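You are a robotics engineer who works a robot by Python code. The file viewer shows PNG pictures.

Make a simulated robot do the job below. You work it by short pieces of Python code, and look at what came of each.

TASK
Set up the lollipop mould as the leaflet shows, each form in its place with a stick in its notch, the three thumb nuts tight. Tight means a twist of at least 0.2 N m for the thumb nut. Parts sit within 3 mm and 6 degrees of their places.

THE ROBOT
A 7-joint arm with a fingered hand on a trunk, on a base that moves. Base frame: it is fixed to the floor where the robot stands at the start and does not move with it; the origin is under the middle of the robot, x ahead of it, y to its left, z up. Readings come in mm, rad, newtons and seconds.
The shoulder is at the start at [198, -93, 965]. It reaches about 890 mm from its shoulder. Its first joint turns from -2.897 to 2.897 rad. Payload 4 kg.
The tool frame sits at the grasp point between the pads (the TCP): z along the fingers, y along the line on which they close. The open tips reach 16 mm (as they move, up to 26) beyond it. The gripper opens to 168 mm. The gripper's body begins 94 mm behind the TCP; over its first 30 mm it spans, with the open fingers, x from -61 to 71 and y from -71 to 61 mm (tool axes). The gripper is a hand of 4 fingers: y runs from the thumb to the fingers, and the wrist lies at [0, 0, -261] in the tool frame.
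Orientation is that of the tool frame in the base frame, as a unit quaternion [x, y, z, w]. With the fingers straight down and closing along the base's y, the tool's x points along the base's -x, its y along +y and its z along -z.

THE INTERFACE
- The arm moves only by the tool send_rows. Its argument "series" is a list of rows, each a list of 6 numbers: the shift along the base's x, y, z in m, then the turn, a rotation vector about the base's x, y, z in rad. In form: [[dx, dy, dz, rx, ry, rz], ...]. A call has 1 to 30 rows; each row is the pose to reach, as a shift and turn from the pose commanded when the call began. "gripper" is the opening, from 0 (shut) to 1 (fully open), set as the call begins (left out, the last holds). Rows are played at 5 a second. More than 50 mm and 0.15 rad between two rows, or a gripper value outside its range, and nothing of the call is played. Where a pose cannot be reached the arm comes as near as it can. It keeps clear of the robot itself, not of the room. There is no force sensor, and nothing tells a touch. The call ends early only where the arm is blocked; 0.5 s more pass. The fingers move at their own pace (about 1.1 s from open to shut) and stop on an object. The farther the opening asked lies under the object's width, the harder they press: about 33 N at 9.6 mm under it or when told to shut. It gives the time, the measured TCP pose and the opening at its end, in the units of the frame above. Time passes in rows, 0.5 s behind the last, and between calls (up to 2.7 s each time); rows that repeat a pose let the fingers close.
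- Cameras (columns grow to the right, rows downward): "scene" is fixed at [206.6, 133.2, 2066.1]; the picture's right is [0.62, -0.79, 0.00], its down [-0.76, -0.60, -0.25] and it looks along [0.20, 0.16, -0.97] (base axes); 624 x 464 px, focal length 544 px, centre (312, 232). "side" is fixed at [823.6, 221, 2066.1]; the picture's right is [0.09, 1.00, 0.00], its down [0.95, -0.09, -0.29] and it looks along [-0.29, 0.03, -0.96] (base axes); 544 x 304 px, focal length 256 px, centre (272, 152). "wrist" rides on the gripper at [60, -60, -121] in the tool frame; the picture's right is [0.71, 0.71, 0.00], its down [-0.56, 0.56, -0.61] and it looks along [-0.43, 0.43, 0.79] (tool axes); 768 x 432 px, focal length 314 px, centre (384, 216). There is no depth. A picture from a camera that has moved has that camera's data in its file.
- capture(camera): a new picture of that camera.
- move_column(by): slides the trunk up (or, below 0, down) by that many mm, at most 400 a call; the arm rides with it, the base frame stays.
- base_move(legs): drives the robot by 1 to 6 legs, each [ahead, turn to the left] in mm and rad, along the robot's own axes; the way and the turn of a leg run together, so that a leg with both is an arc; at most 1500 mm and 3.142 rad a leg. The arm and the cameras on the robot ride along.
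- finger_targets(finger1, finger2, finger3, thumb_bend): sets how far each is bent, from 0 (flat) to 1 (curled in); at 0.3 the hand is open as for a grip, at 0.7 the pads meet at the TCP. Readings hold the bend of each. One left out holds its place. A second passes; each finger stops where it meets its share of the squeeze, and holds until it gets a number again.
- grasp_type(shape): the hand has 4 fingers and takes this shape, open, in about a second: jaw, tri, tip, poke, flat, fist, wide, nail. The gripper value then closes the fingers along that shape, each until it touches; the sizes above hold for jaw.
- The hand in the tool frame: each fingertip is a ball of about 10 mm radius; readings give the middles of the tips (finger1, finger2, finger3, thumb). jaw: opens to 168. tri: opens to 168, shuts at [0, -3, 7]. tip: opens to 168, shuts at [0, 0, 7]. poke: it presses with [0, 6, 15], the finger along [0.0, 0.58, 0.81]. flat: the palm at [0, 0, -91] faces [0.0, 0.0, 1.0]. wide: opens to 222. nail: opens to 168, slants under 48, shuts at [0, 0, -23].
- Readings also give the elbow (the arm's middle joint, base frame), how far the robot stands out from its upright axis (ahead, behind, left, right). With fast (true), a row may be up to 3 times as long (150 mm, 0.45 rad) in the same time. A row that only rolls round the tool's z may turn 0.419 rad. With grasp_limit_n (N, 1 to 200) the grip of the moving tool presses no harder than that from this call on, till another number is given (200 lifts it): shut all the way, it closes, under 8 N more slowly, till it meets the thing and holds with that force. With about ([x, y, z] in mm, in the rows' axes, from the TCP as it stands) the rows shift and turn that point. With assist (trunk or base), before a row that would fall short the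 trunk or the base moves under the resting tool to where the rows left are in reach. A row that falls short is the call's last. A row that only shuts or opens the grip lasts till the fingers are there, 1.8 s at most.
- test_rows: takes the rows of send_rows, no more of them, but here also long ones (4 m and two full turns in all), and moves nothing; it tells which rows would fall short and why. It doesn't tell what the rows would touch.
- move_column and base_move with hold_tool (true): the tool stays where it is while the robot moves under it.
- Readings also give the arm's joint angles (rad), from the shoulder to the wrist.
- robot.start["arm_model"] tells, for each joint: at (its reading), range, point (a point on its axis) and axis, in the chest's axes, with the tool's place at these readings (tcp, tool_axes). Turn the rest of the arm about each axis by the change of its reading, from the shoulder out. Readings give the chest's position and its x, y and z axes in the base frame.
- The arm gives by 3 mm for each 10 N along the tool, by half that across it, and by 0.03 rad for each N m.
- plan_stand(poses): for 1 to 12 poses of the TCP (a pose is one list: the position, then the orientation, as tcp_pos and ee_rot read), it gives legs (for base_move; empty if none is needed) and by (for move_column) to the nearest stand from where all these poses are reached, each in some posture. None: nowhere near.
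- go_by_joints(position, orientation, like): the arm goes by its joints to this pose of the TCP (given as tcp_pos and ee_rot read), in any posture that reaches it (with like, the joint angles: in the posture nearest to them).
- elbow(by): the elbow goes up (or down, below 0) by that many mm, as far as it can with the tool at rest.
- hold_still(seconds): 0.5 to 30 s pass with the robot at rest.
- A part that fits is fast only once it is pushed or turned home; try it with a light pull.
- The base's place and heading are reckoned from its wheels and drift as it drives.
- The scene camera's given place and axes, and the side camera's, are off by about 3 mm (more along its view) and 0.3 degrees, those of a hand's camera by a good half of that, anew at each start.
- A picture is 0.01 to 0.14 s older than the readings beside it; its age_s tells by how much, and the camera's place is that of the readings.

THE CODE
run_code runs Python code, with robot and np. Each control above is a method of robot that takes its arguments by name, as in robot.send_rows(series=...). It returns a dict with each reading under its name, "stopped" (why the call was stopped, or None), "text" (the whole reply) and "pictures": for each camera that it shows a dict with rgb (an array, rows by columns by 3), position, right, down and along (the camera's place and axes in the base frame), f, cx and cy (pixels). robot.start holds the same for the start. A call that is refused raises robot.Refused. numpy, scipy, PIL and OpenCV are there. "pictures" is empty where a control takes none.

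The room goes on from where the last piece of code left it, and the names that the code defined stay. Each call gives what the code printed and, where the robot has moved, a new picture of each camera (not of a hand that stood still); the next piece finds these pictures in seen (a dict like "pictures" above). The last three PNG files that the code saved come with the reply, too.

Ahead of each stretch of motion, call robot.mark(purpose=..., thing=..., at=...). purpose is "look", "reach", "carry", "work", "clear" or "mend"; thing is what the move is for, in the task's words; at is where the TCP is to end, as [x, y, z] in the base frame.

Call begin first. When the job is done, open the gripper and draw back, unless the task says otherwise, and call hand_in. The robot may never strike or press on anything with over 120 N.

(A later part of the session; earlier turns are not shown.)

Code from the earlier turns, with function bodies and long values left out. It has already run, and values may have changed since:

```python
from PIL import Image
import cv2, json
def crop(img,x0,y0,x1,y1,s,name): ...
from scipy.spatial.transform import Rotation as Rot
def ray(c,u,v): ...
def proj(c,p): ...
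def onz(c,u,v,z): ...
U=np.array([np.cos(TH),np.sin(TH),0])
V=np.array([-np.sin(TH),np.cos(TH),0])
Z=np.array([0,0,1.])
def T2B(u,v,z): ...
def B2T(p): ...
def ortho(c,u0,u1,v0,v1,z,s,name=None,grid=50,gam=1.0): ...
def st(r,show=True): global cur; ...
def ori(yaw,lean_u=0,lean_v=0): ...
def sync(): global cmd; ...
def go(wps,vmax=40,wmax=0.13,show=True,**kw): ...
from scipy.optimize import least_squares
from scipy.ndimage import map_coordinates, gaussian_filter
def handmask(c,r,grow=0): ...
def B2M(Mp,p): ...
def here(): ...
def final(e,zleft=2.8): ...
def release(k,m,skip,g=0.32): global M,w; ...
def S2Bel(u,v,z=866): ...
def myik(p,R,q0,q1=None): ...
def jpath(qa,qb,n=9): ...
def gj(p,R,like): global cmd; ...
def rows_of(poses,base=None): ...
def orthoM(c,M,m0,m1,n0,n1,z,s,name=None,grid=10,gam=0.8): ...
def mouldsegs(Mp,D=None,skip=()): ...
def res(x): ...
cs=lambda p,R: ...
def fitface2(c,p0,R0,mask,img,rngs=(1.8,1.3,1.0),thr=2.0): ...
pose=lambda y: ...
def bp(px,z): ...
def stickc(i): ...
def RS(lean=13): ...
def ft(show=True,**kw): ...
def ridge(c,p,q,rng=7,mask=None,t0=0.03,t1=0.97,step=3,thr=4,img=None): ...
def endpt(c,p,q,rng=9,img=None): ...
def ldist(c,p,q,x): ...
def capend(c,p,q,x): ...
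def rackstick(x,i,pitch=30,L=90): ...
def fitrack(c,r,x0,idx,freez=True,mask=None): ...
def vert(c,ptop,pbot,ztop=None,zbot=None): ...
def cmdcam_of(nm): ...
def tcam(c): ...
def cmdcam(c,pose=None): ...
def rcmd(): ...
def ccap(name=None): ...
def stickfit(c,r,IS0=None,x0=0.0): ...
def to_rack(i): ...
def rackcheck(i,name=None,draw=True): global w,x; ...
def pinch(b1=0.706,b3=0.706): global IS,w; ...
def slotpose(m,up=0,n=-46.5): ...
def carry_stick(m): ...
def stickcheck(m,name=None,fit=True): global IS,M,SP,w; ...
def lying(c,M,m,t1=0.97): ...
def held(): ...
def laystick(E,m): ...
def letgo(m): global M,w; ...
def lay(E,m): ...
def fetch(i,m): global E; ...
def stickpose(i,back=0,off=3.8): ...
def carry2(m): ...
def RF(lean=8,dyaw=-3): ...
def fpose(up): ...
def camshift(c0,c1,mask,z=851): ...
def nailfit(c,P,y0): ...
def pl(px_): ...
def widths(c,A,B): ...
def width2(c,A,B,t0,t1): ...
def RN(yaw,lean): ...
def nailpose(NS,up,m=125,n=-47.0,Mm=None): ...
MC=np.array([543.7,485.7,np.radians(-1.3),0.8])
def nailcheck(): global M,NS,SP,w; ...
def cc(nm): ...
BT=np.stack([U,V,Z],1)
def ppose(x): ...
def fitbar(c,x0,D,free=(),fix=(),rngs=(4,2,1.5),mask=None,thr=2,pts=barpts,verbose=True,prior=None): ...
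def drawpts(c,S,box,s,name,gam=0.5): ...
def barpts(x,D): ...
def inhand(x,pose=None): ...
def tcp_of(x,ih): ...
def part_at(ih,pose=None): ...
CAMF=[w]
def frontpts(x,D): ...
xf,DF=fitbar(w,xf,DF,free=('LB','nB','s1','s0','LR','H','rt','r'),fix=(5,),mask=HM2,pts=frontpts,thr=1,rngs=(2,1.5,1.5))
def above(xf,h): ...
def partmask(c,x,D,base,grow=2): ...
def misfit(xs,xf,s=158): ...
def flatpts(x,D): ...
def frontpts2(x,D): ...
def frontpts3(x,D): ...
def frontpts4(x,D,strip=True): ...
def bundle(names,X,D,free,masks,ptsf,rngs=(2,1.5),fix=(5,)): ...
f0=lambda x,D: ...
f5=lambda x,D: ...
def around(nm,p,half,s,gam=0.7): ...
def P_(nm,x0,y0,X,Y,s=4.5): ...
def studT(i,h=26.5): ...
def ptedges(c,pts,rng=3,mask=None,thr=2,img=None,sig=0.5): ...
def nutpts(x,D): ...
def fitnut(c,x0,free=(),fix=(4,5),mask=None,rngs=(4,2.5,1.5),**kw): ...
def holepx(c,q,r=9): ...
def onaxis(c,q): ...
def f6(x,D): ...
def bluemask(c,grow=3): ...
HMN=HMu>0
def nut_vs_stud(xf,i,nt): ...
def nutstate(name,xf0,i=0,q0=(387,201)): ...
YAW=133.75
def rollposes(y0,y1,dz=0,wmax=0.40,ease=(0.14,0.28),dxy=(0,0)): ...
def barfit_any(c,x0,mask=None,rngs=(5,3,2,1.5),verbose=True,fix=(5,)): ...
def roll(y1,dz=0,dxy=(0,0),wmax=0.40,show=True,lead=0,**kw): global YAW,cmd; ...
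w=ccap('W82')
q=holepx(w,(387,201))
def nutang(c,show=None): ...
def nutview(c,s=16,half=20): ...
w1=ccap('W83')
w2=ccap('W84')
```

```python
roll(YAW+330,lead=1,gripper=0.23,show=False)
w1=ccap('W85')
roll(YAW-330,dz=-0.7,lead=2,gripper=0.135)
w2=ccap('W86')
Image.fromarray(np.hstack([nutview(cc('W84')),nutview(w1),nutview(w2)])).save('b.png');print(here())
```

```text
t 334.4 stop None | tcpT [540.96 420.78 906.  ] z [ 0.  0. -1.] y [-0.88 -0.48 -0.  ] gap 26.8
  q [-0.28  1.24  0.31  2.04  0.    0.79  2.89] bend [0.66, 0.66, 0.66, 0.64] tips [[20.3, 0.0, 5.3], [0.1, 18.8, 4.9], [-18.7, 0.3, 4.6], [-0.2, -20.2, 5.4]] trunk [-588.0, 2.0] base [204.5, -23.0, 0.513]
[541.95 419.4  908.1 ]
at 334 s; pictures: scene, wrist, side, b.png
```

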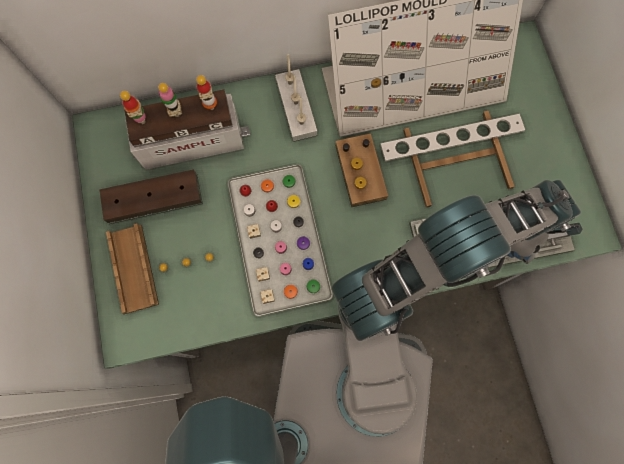

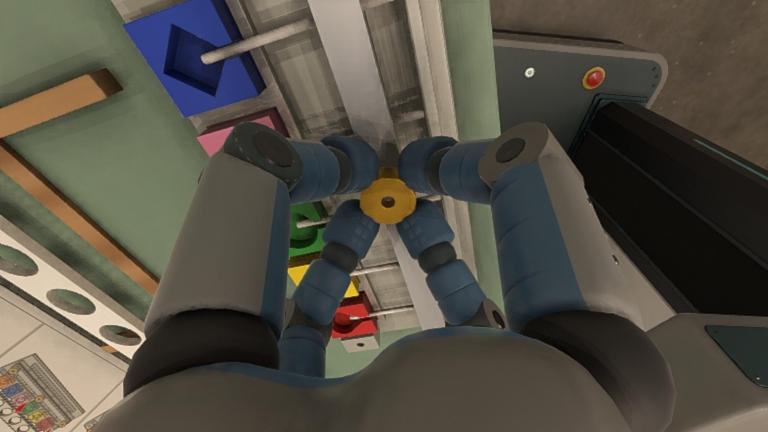

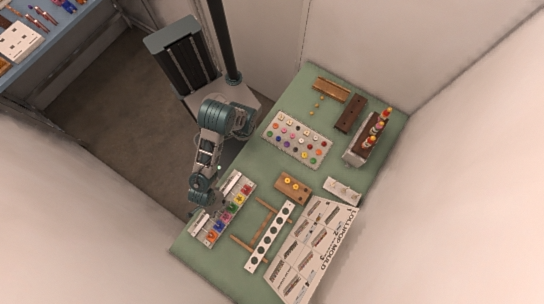

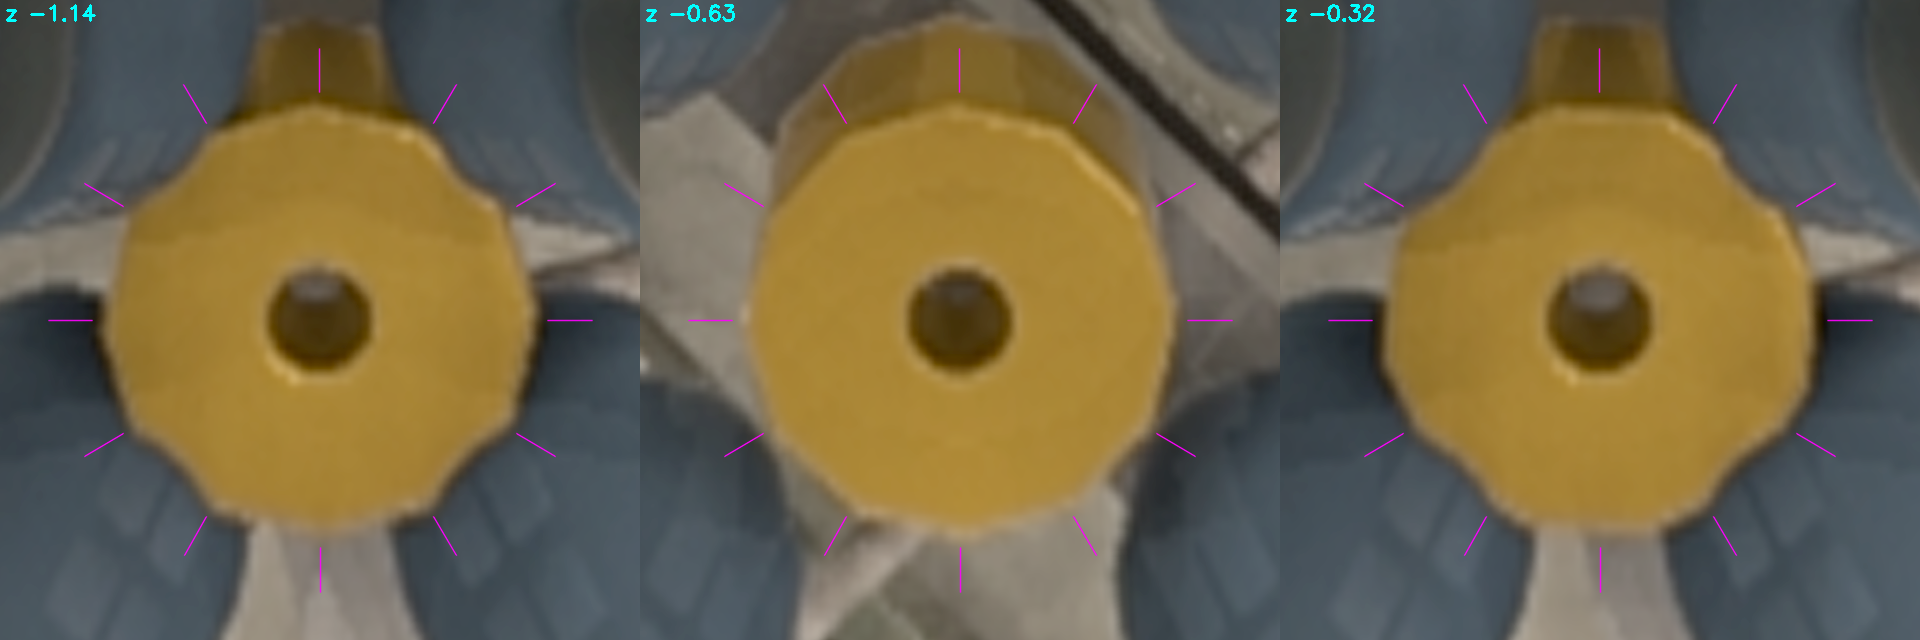

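```python
def scene_z(c,px):
    "rough height of the scene under a pixel (mould, table or floor)"
    out=[]
    for p in px:
        t=B2T(onz(c,*p,876));m=B2M(MC,T2B(*t))
        if abs(m[0])<175 and -110<m[1]<30: z=891 if abs(B2M(MC,onz(c,*p,891))[1]+66.9)<9 else 876
        else:
            t=B2T(onz(c,*p,851));z=856 if t[1]>352 else np.nan
        out.append(z)
    return np.array(out)
def windup(c0,c1,ax,verbose=True):
    "true pose of camera c1 beyond the commanded one, relative to c0: shift of the point ax (table frame), turn about u,v,z in degrees"
    def prep(c):
        g=np.log(c['rgb'].astype(float).mean(2)+10);g=gaussian_filter(g,0.7)-gaussian_filter(g,8);return np.clip(128+g*200,0,255).astype(np.uint8)
    m=~cv2.dilate(HMN.astype(np.uint8),np.ones((25,25),np.uint8)).astype(bool);m[:8]=m[:,:8]=m[:,-8:]=False
    g0,g1=prep(c0),prep(c1);p0=cv2.goodFeaturesToTrack(g0,300,0.02,6,mask=m.astype(np.uint8))[:,0];z=scene_z(c0,p0+.5);k=np.isfinite(z);p0=p0[k];z=z[k]
    P=np.array([onz(c0,*(p+.5),zz) for p,zz in zip(p0,z)]);pg=(proj(c1,P)-.5).astype(np.float32)
    p1,ok,er=cv2.calcOpticalFlowPyrLK(g0,g1,p0[:,None].copy(),pg[:,None].copy(),winSize=(15,15),maxLevel=2,flags=cv2.OPTFLOW_USE_INITIAL_FLOW);k=ok[:,0]>0;p1=p1[k,0]+.5;P=P[k];A=T2B(*ax)
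    def res(d):
        R=Rot.from_rotvec(BT@np.radians(d[3:])).as_matrix();return np.r_[(proj(c1,(P-A-T2B(*d[:3]))@R+A)-p1).ravel(),d[3:5]*2]
    so=least_squares(res,np.zeros(6),loss='cauchy',f_scale=0.3)
    if verbose: print('shift',so.x[:3].round(2),'turn',so.x[3:].round(3),'n',len(P),'med',np.median(np.abs(so.fun)).round(2))
    return so.x
ax=[542.5,419.4,908]
windup(cc('W81'),cc('W84'),ax);windup(cc('W84'),cc('W86'),ax);windup(cc('W81'),cc('W86'),ax);windup(cc('W82'),cc('W85'),ax)
print(cur['joint angles'],cur['ee_rot'])
R=Rot.from_quat(cur['ee_rot']).as_matrix();print(np.degrees(Rot.from_matrix(R@cmd[1].T).as_rotvec()))
```

```text
shift [ 0.95  0.15 -0.46] turn [-0.05 -0.12  0.29] n 151 med 0.16
shift [-0.59  0.27 -0.31] turn [-0.1  -0.13 -0.5 ] n 157 med 0.25
shift [ 0.32  0.43 -0.8 ] turn [-0.15 -0.29 -0.24] n 149 med 0.18
shift [ 0.23  0.34 -0.26] turn [ 0.2  -0.26 -0.12] n 117 med 0.12
[-0.283, 1.241, 0.307, 2.039, 0.0, 0.792, 2.889] [-0.635, 0.772, -0.002, 0.001]
[-0.1  -0.23 -0.17]
at 334 s; pictures: none, as the robot has not moved
```

```python
c=cc('W39');print(B2T(c['position']));c2=cc('W58');print(B2T(c2['position']))
a=drawpts(c,[],(680,215,768,285),10,None,0.6);b=drawpts(c2,[],(690,215,768,285),10,None,0.6)
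Image.fromarray(np.hstack([a,b])).save('a.png')
a=drawpts(c2,[],(690,295,768,345),10,None,0.6);b=drawpts(cc('W76'),[],(640,320,700,370),10,None,0.6)
Image.fromarray(np.hstack([a,b])).save('b.png')
```

```text
[ 357.24  382.97 1013.43]
[ 525.18  479.28 1015.33]
at 334 s; pictures: a.png, b.png
```

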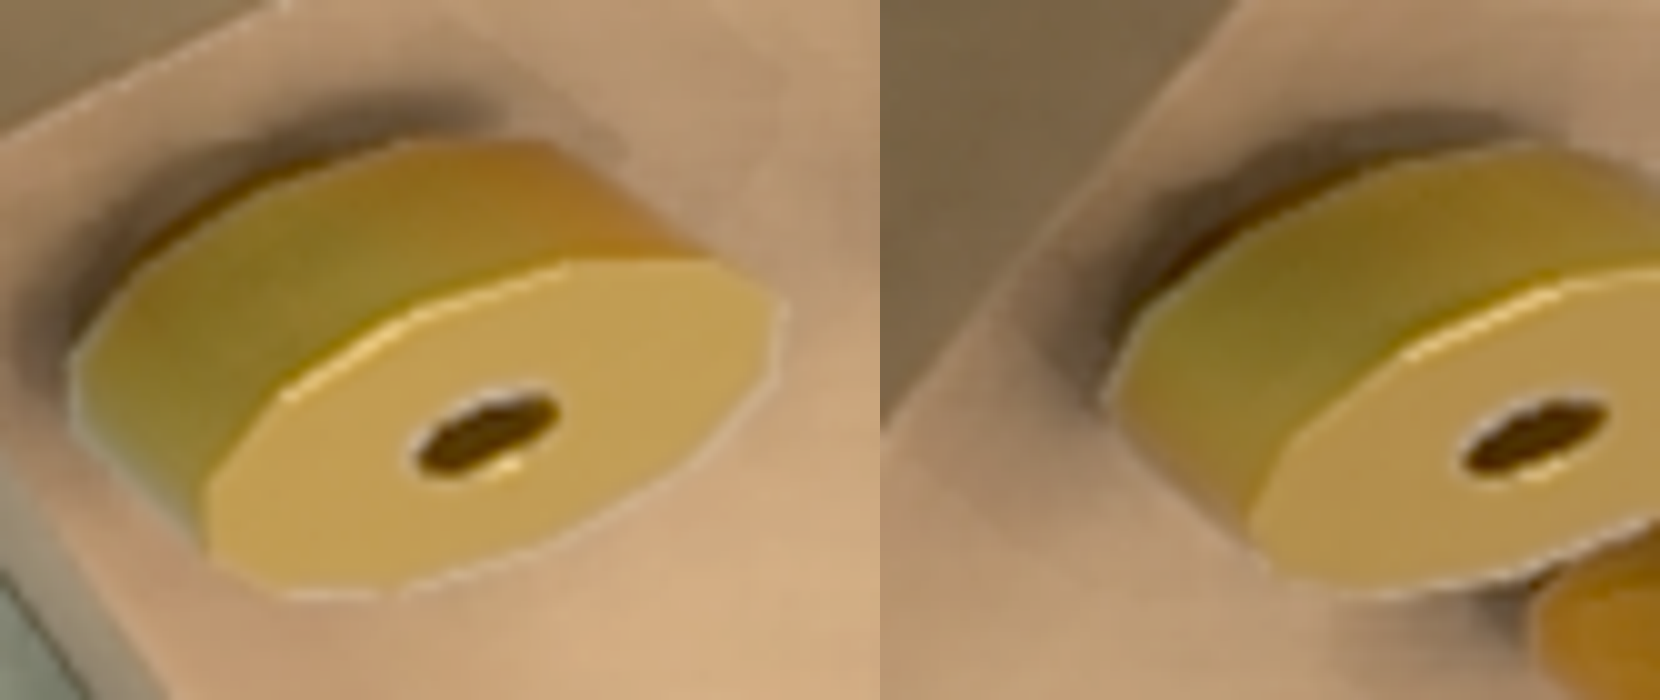

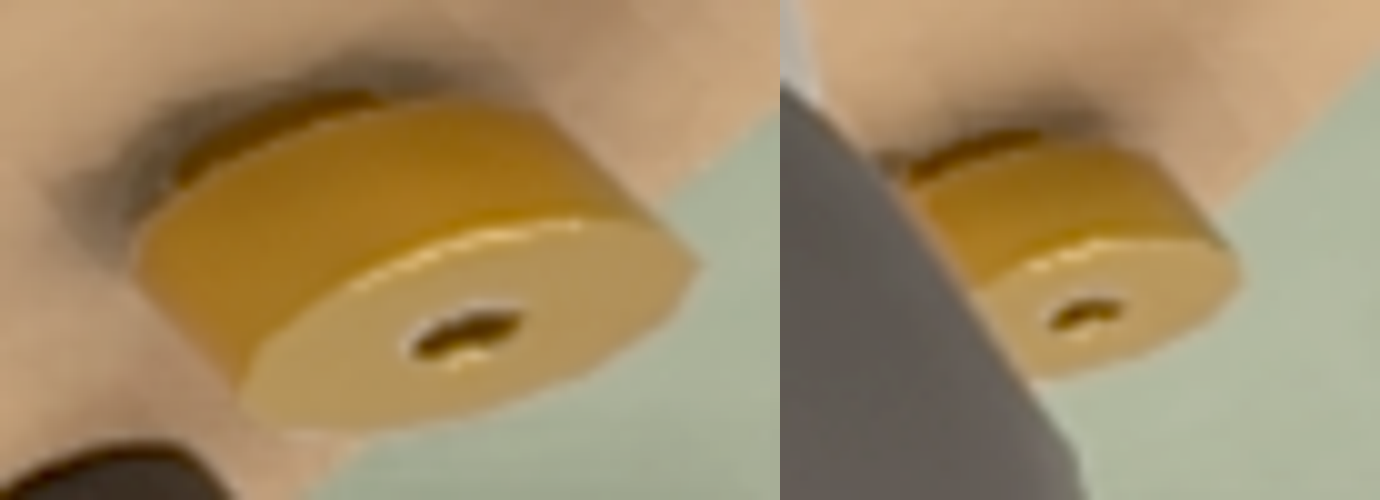

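```python
def circ(P,r,n=48): return [(P+r*(U*np.cos(t)+V*np.sin(t)),) for t in np.linspace(0,2*np.pi,n,endpoint=False)]
rowsI=[]
for rc,H in[(7,15),(7,16),(8,15),(6.5,16)]:
    ims=[]
    for nm,q,box in[('W39',(728.8,258.3),(680,215,768,280)),('W58',(736.6,328.7),(690,290,768,355)),('W76',(670.5,351.6),(645,320,700,385))]:
        c=cc(nm);P=onz(c,*holepx(c,q,6),891.2)
        ims.append(drawpts(c,circ(P,13.2,24)+circ(P-Z*10,13.2,24)+circ(P-Z*H,rc,24),box,6,None,0.6))
    rowsI.append(np.hstack(ims))
Image.fromarray(np.vstack(rowsI)).save('a.png')
```

```text
at 334 s; pictures: a.png
```

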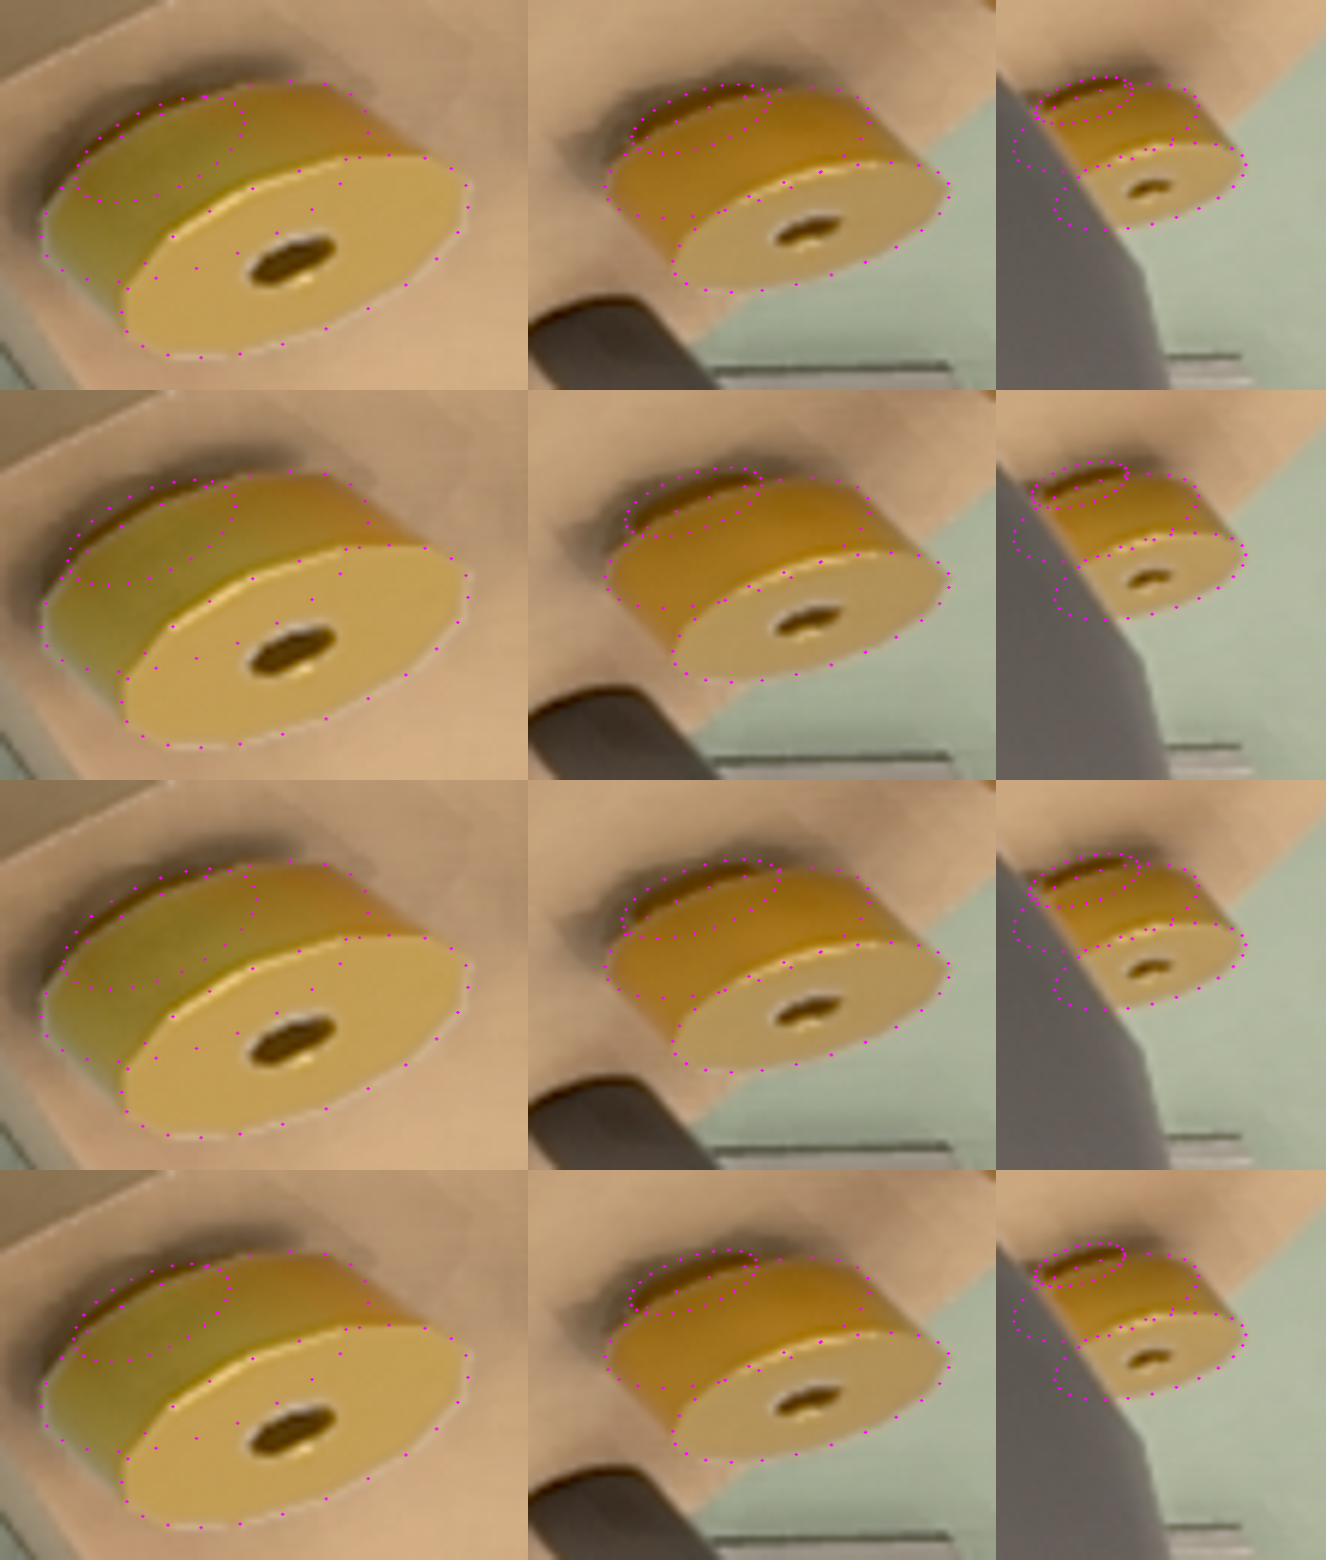

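```python
roll(YAW+330+13-15,lead=1,gripper=0.23,show=False)
w1=ccap('W87');print(cur['joint angles'],YAW)
Image.fromarray(np.hstack([nutview(cc('W86')),nutview(w1)])).save('b.png');print(here(),cur['fingertips'])
```

```text
[0.08, 0.784, 0.152, 2.253, 0.0, 0.737, -2.663] 176.75
[541.95 419.4  908.1 ] [[29.0, 0.1, 6.7], [0.2, 39.8, 9.9], [-28.5, 0.0, 5.4], [-0.6, -32.8, 7.7]]
at 339 s; pictures: scene, wrist, side, b.png
```

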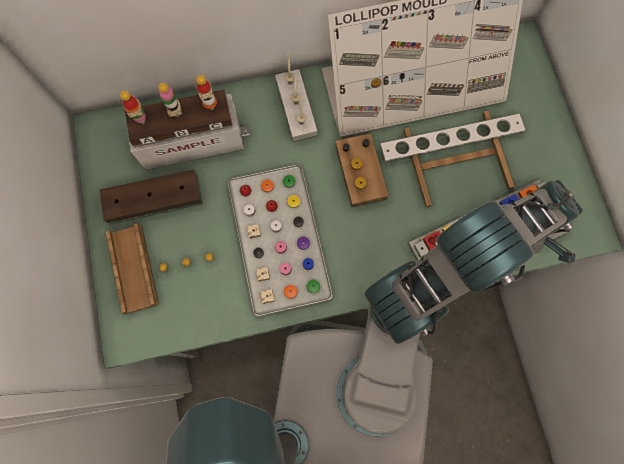

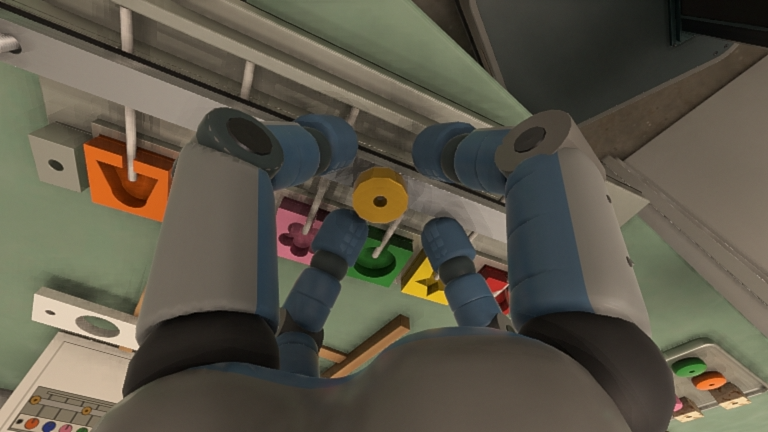

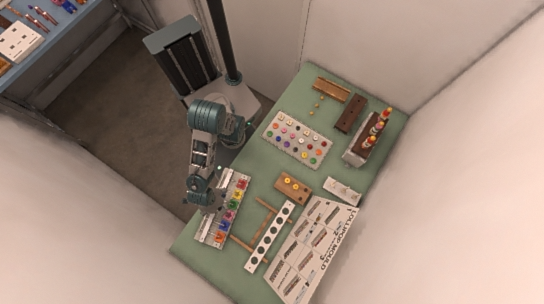

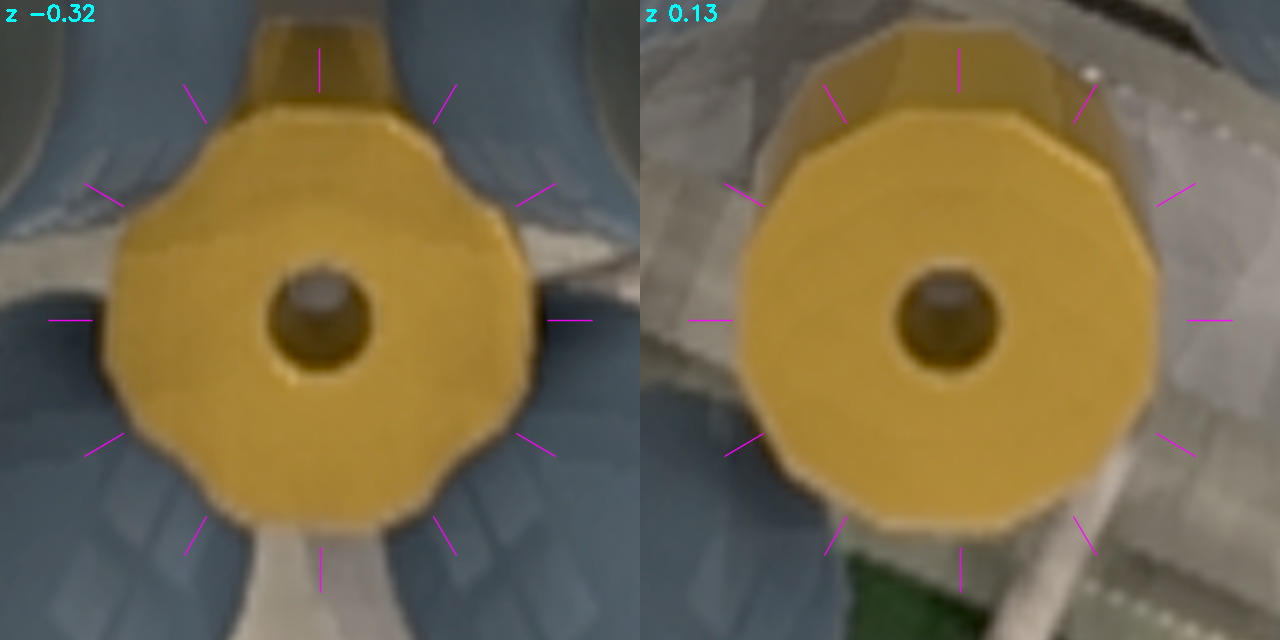

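```python
Image.fromarray(w1['rgb']).resize((1536,864),Image.LANCZOS).save('a.png')
sd=robot.capture(camera='side')['pictures']['side'];crop(sd['rgb'],150,140,300,290,7,'b.png')
sc=robot.capture(camera='scene')['pictures']['scene'];crop(sc['rgb'],380,150,620,310,6,'c.png')
print(cur['text'][:900])
```

```text
time: 339.1
tcp_pos: [685.7, -24.6, 908.2]
ee_rot: [-0.362, 0.932, 0.0, -0.001]
finger_gap: 40.1
shape: jaw
bend: [0.61, 0.55, 0.61, 0.6]
fingertips: [[29.0, 0.1, 6.7], [0.2, 39.8, 9.9], [-28.5, 0.0, 5.4], [-0.6, -32.8, 7.7]]
joint angles: [0.08, 0.784, 0.152, 2.253, 0.0, 0.737, -2.663]
elbow: [481.5, 51.2, 1353.9]
joints allow a turn about the tool's z of: [5.76, -0.349]
trunk travel left (down, up): [-588.0, 2.0]
robot x, y, heading: [204.6, -22.9, 0.513]
stands out: [494.0, 262.0, 267.0, 335.0]
chest position: [204.7, -22.8, 1104.5]
chest axes: [[0.8721, 0.4894, 0.0001], [-0.4894, 0.8721, 0.0002], [0.0, -0.0003, 1.0]]
at 340 s; pictures: a.png, b.png, c.png
```

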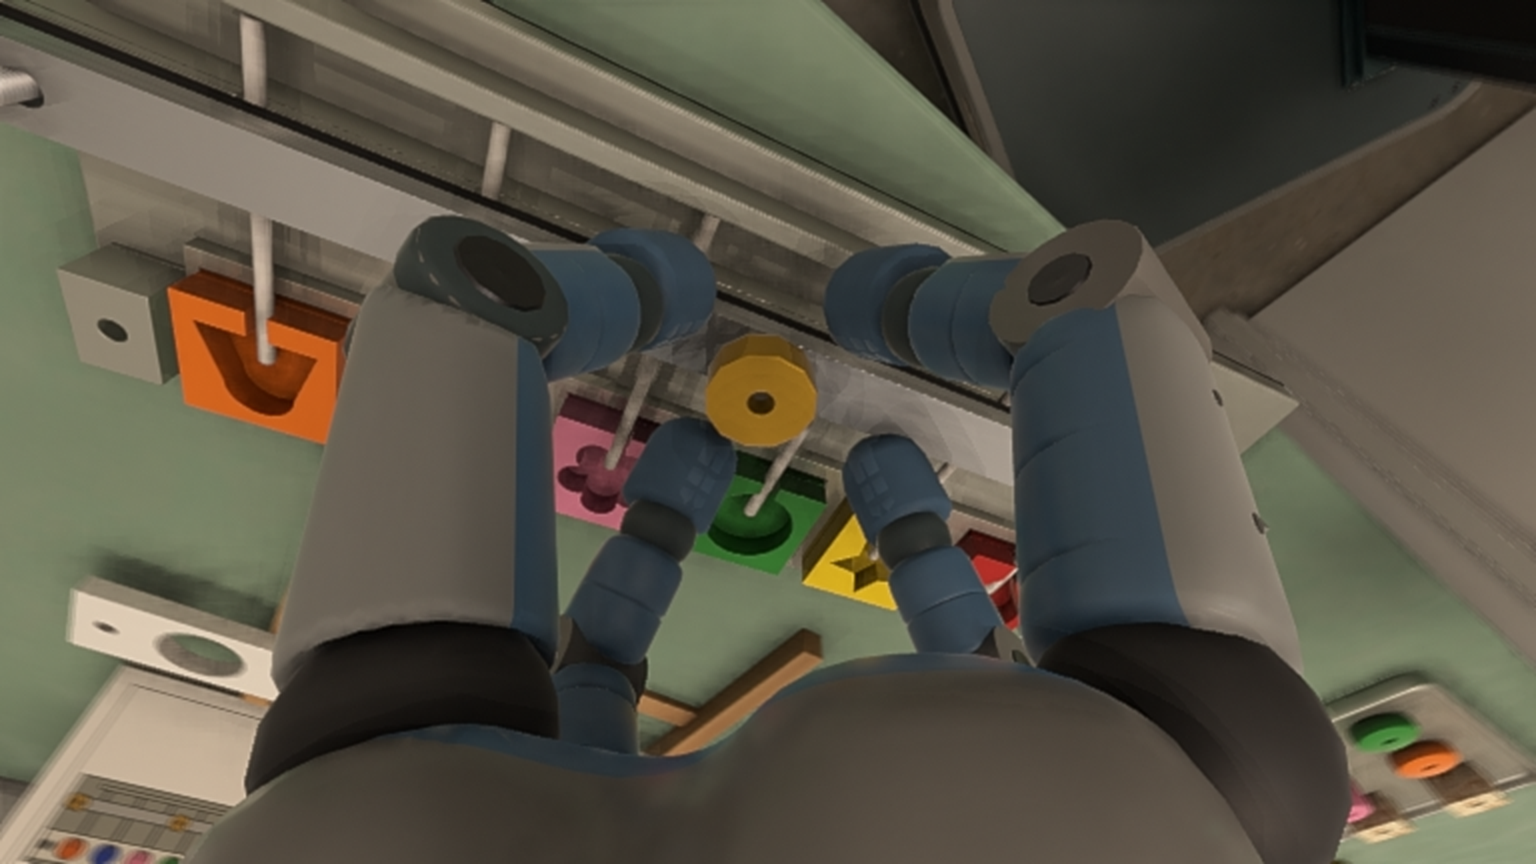

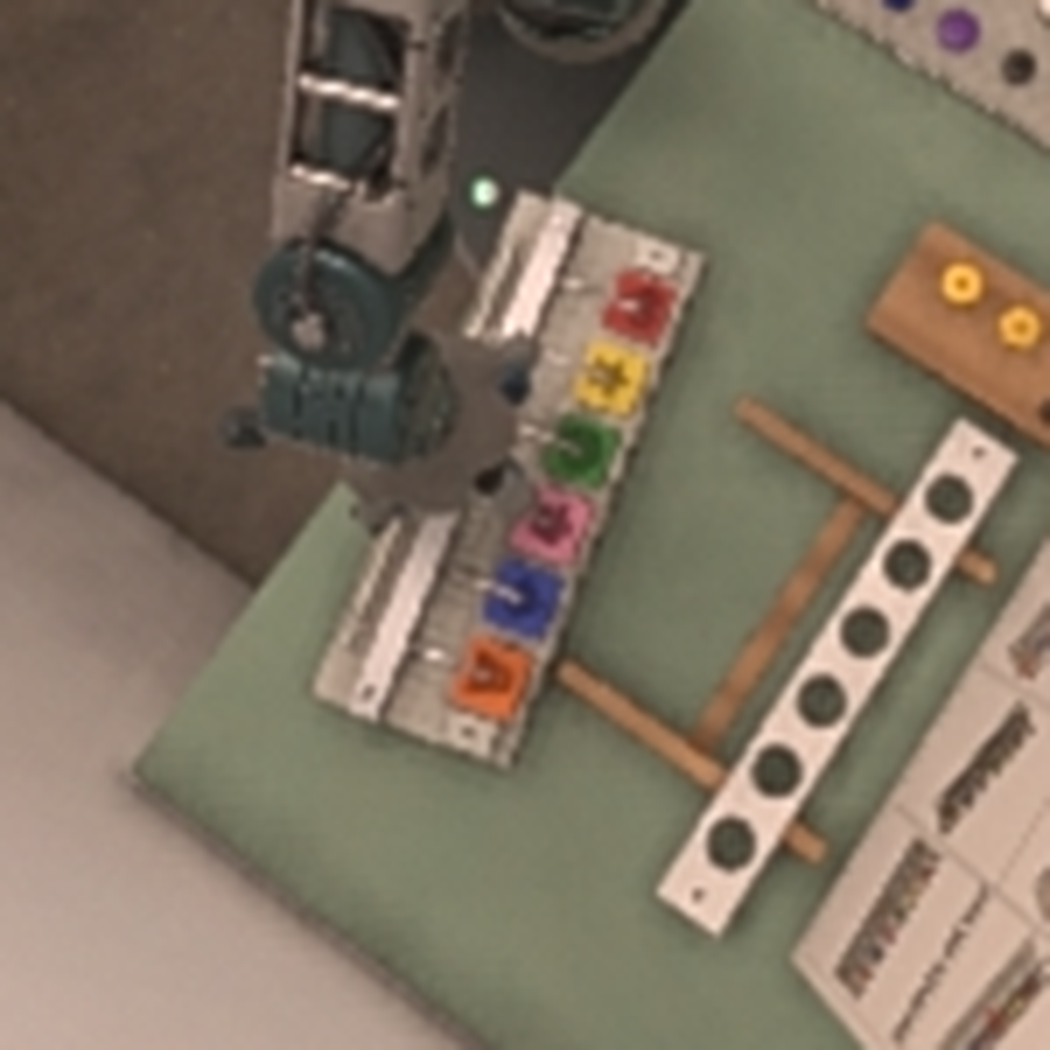

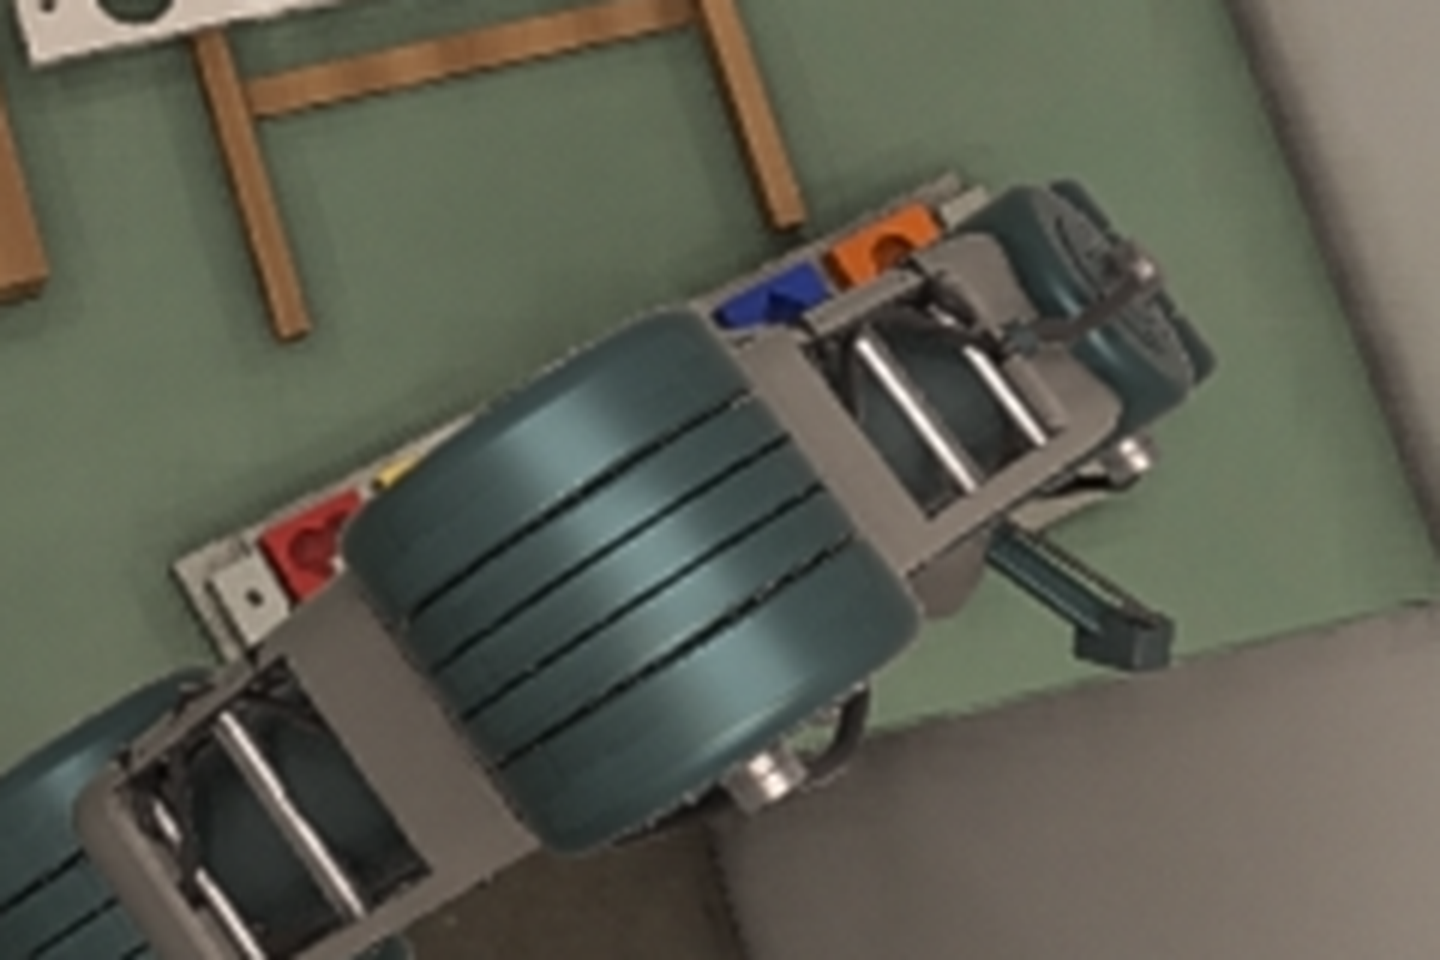

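```python
w=w1;CAMF[0]=w
for nm,p,z in[('posthole',(56,165),880.2),('nut',(380.2,201.5),908),('baseFL',(649,202),862.4),('railendL',(402,315),864.6)]: print(nm,B2T(onz(w,*p,z)))
c=cc('W85');print('rail end before',B2T(onz(c,380,315,864.6)))
a=ortho(w,330,760,330,740,864.6,2.2,'a.png',grid=50,gam=0.7);a=np.array(Image.open('a.png'))
b=ortho(c,330,760,330,740,864.6,2.2,'a.png',grid=50,gam=0.7);b=np.array(Image.open('a.png'))
Image.fromarray(np.hstack([b,a])).save('a.png')
R=Rot.from_quat(cur['ee_rot']).as_matrix();print(np.degrees(Rot.from_matrix(R@cmd[1].T).as_rotvec()))
```

```text
posthole [678.26 535.03 880.2 ]
nut [545.42 422.28 908.  ]
baseFL [393.16 330.4  862.4 ]
railendL [429.85 525.37 864.6 ]
rail end before [439.59 535.6  864.6 ]
[-0.05  0.11 -4.6 ]
at 340 s; pictures: a.png
```

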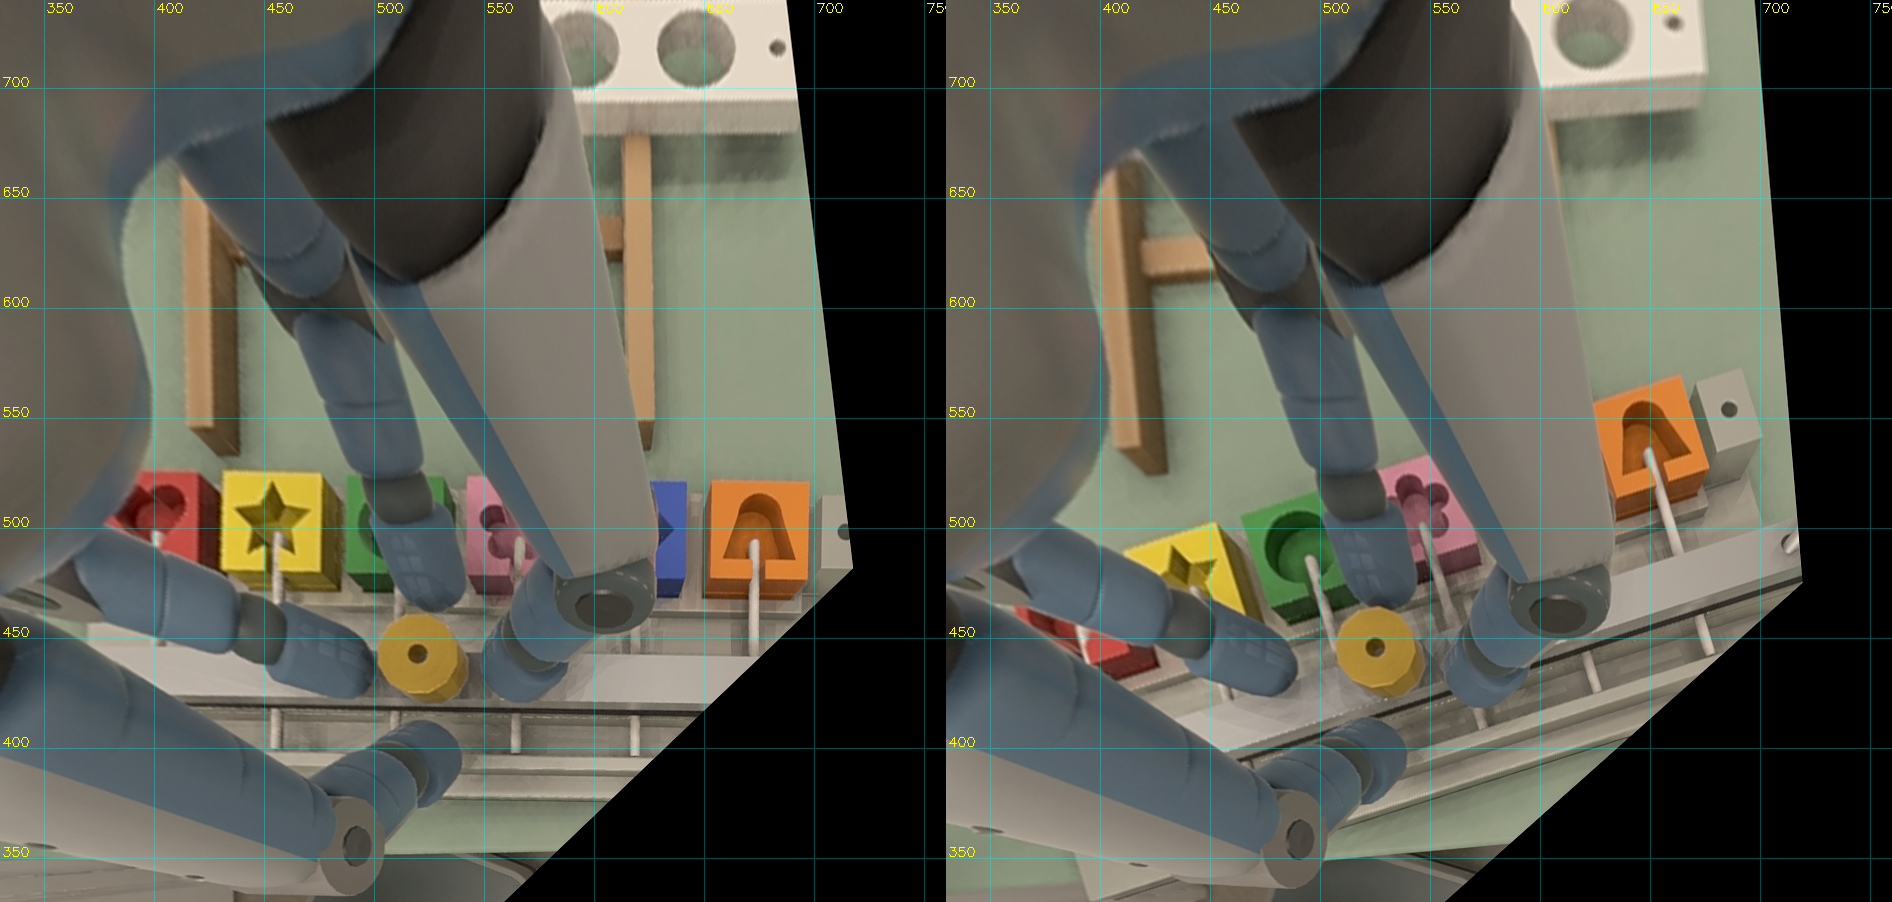

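```python
robot.mark(purpose='mend',thing='mould',at=T2B(544.5,421.2,899).tolist())
c0=np.array([544.5,421.2,0])
go([(here()+[0.5,0.5,1],ori(168)),(c0+[0,0,908],ori(158)),(c0+[0,0,899.3],ori(141)),(c0+[0,0,899.3],ori(134))],vmax=6,wmax=0.09,gripper=0.38);YAW=134
w=ccap('W88');Image.fromarray(w['rgb']).resize((1536,864),Image.LANCZOS).save('a.png')
```

```text
t 342.2 stop None | tcpT [543.59 422.31 898.8 ] z [ 0.  0. -1.] y [-0.69  0.72  0.  ] gap 63.7
  q [ 0.02  0.86  0.21  2.22  0.    0.71 -2.01] bend [0.55, 0.55, 0.55, 0.55] tips [[40.8, -0.3, 7.9], [-0.5, 40.7, 6.6], [-41.7, -0.1, 7.2], [-0.8, -39.9, 6.5]] trunk [-588.0, 2.0] base [204.5, -23.0, 0.513]
at 342 s; pictures: scene, wrist, side, a.png
```

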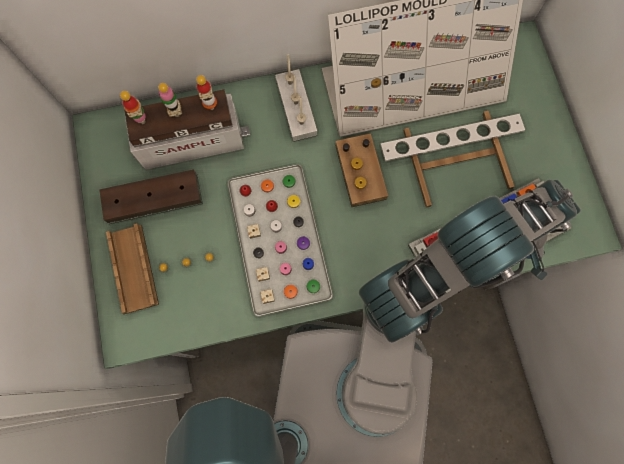

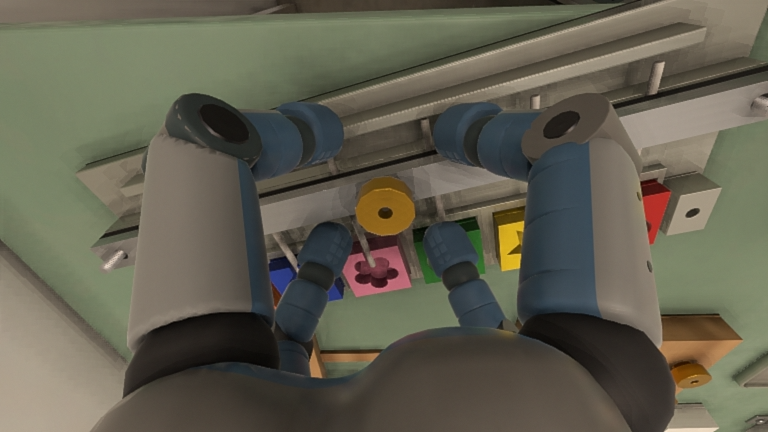

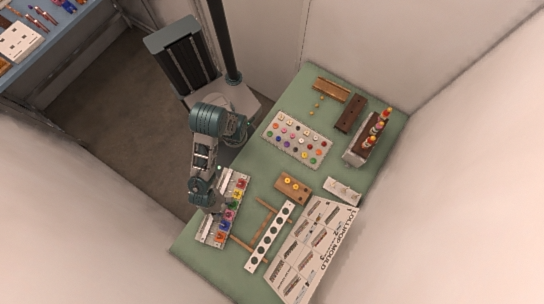

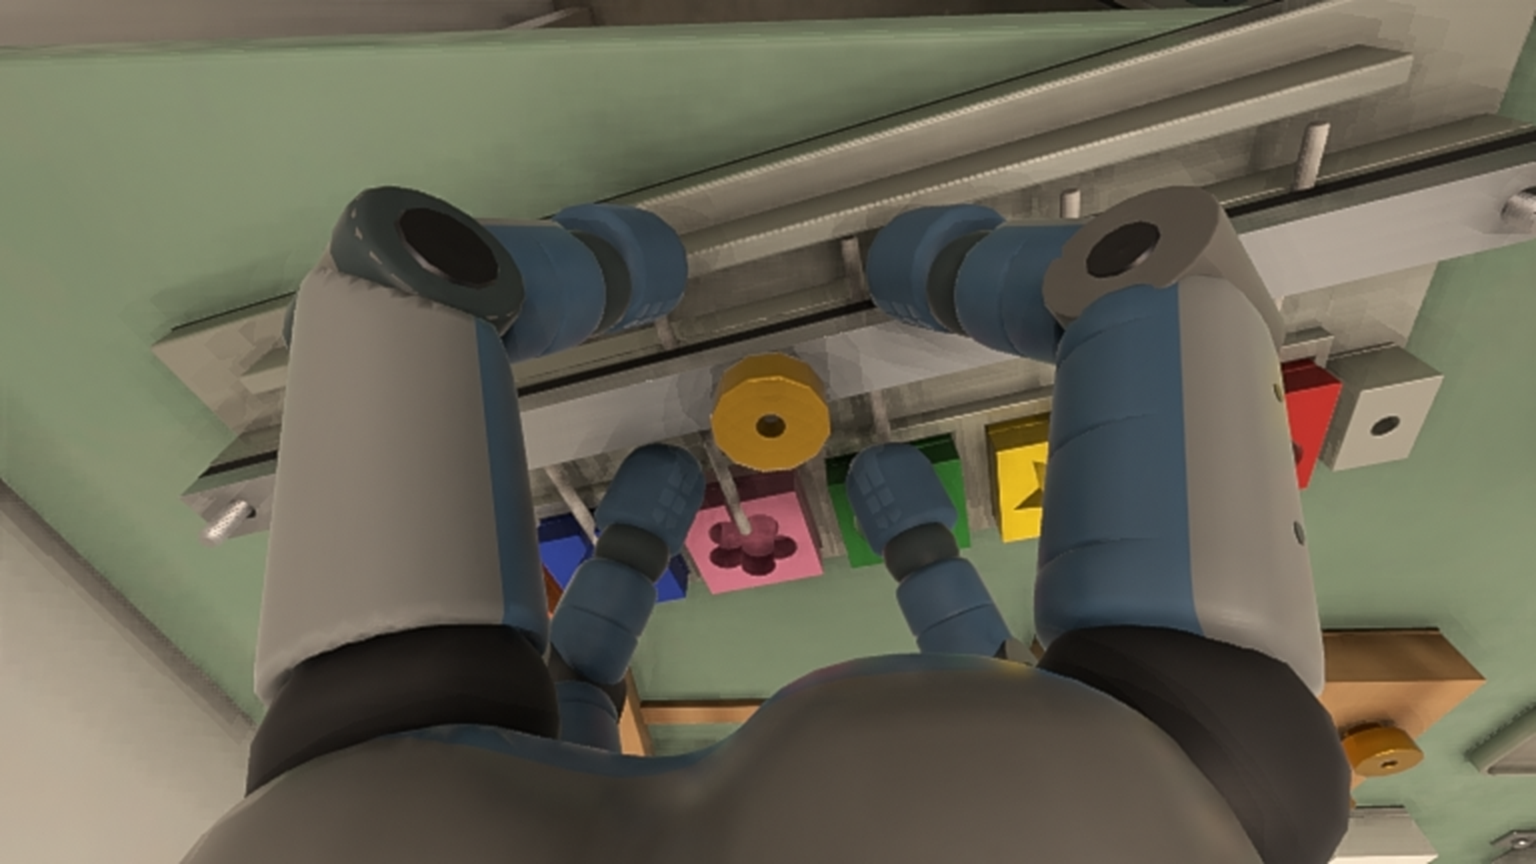

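```python
CAMF[0]=w
def fingermask(c,r=None,grow=1): return handmask(c,r or rcmd(),grow)|bluemask(c)
obs=[((692.6,212.7),(-160,66.8,2.7)),((76,174),(174,-42.1,-15.1)),((705.5,27.5),(-138.5,-31.9,0)),((106,269),(158,0,26.5))]
def pnp(c,obs,x0):
    def res(y):
        o,R=ppose([*y,0,0]);return np.concatenate([proj(c,o+R@np.array(p,float))-q for q,p in obs])
    so=least_squares(res,x0[:4]);print(so.x,so.fun.round(1));return np.r_[so.x,0,0]
x0=pnp(w,obs,[546,421,878,13])
m=fingermask(w);m[170:240,352:420]=True
xf,_=fitbar(w,x0,DF,mask=m,pts=f6,thr=1,rngs=(4,3,2,1.5))
def nutheight(c,xf,i,q):
    o,R=ppose(xf);a=o+R@[158*i,0,0];z=R[:,2];p,d=ray(c,*q);A=np.stack([z,-d],1);s=np.linalg.lstsq(A,p-a,rcond=None)[0];print('nut top over rail %.2f, over bar %.2f, miss %.2f'%(s[0],s[0]-13.5,np.linalg.norm(a+z*s[0]-p-d*s[1])));return s[0]
def holepx2(c,q,r=10):
    "centre of the bore by its yellow rim (the stud may show in it)"
    rgb=c['rgb'].astype(float);g=gaussian_filter(rgb[...,0]-rgb[...,2],0.4);q=np.array(q,float)
    for it in range(3):
        th=np.radians(np.arange(0,360,10));rr=np.arange(2,r,0.1);X_=q[0]+np.outer(np.cos(th),rr)-.5;Y_=q[1]+np.outer(np.sin(th)*0.85,rr)-.5
        pr=map_coordinates(g,[Y_,X_],order=3);j=np.argmax(np.gradient(gaussian_filter(pr,(0,3)),axis=1),1);P=np.stack([X_[np.arange(36),j],Y_[np.arange(36),j]],1)+.5
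        so=least_squares(lambda y:np.hypot((P[:,0]-y[0])/y[2],(P[:,1]-y[1])/y[3])*y[2]-y[2],[*q,6.5,5.5],loss='cauchy',f_scale=.3);q=so.x[:2]
    return q
q=holepx2(w,(385.3,213));print(q,holepx(w,(385.3,213)));nutheight(w,xf,0,q)
drawpts(w,f6(xf,DF),(0,0,768,300),2.5,'a.png',0.8);drawpts(w,[],(345,170,425,245),10,'b.png',0.7);
```

```text
[545.93 420.28 878.14  14.56] [ 0.5 -0.1 -0.1 -1.1 -0.4  0.1  0.2  1. ]
part [546.39 420.16 878.75  14.52   0.15   0.18] {} n 170 med 0.07 {np.str_('baseend'): (20, -0.01), np.str_('basefront'): (34, 0.02), np.str_('near'): (12, 1.2), np.str_('postfront'): (8, -0.02), np.str_('posthole'): (15, 0.09), np.str_('postout'): (14, 0.01), np.str_('stop0'): (24, 0.01), np.str_('stop1'): (32, 0.0), np.str_('top'): (11, 0.04)}
[385.38 212.86] [385.41 213.17]
nut top over rail 30.57, over bar 17.07, miss 0.22
at 342 s; pictures: a.png, b.png
```

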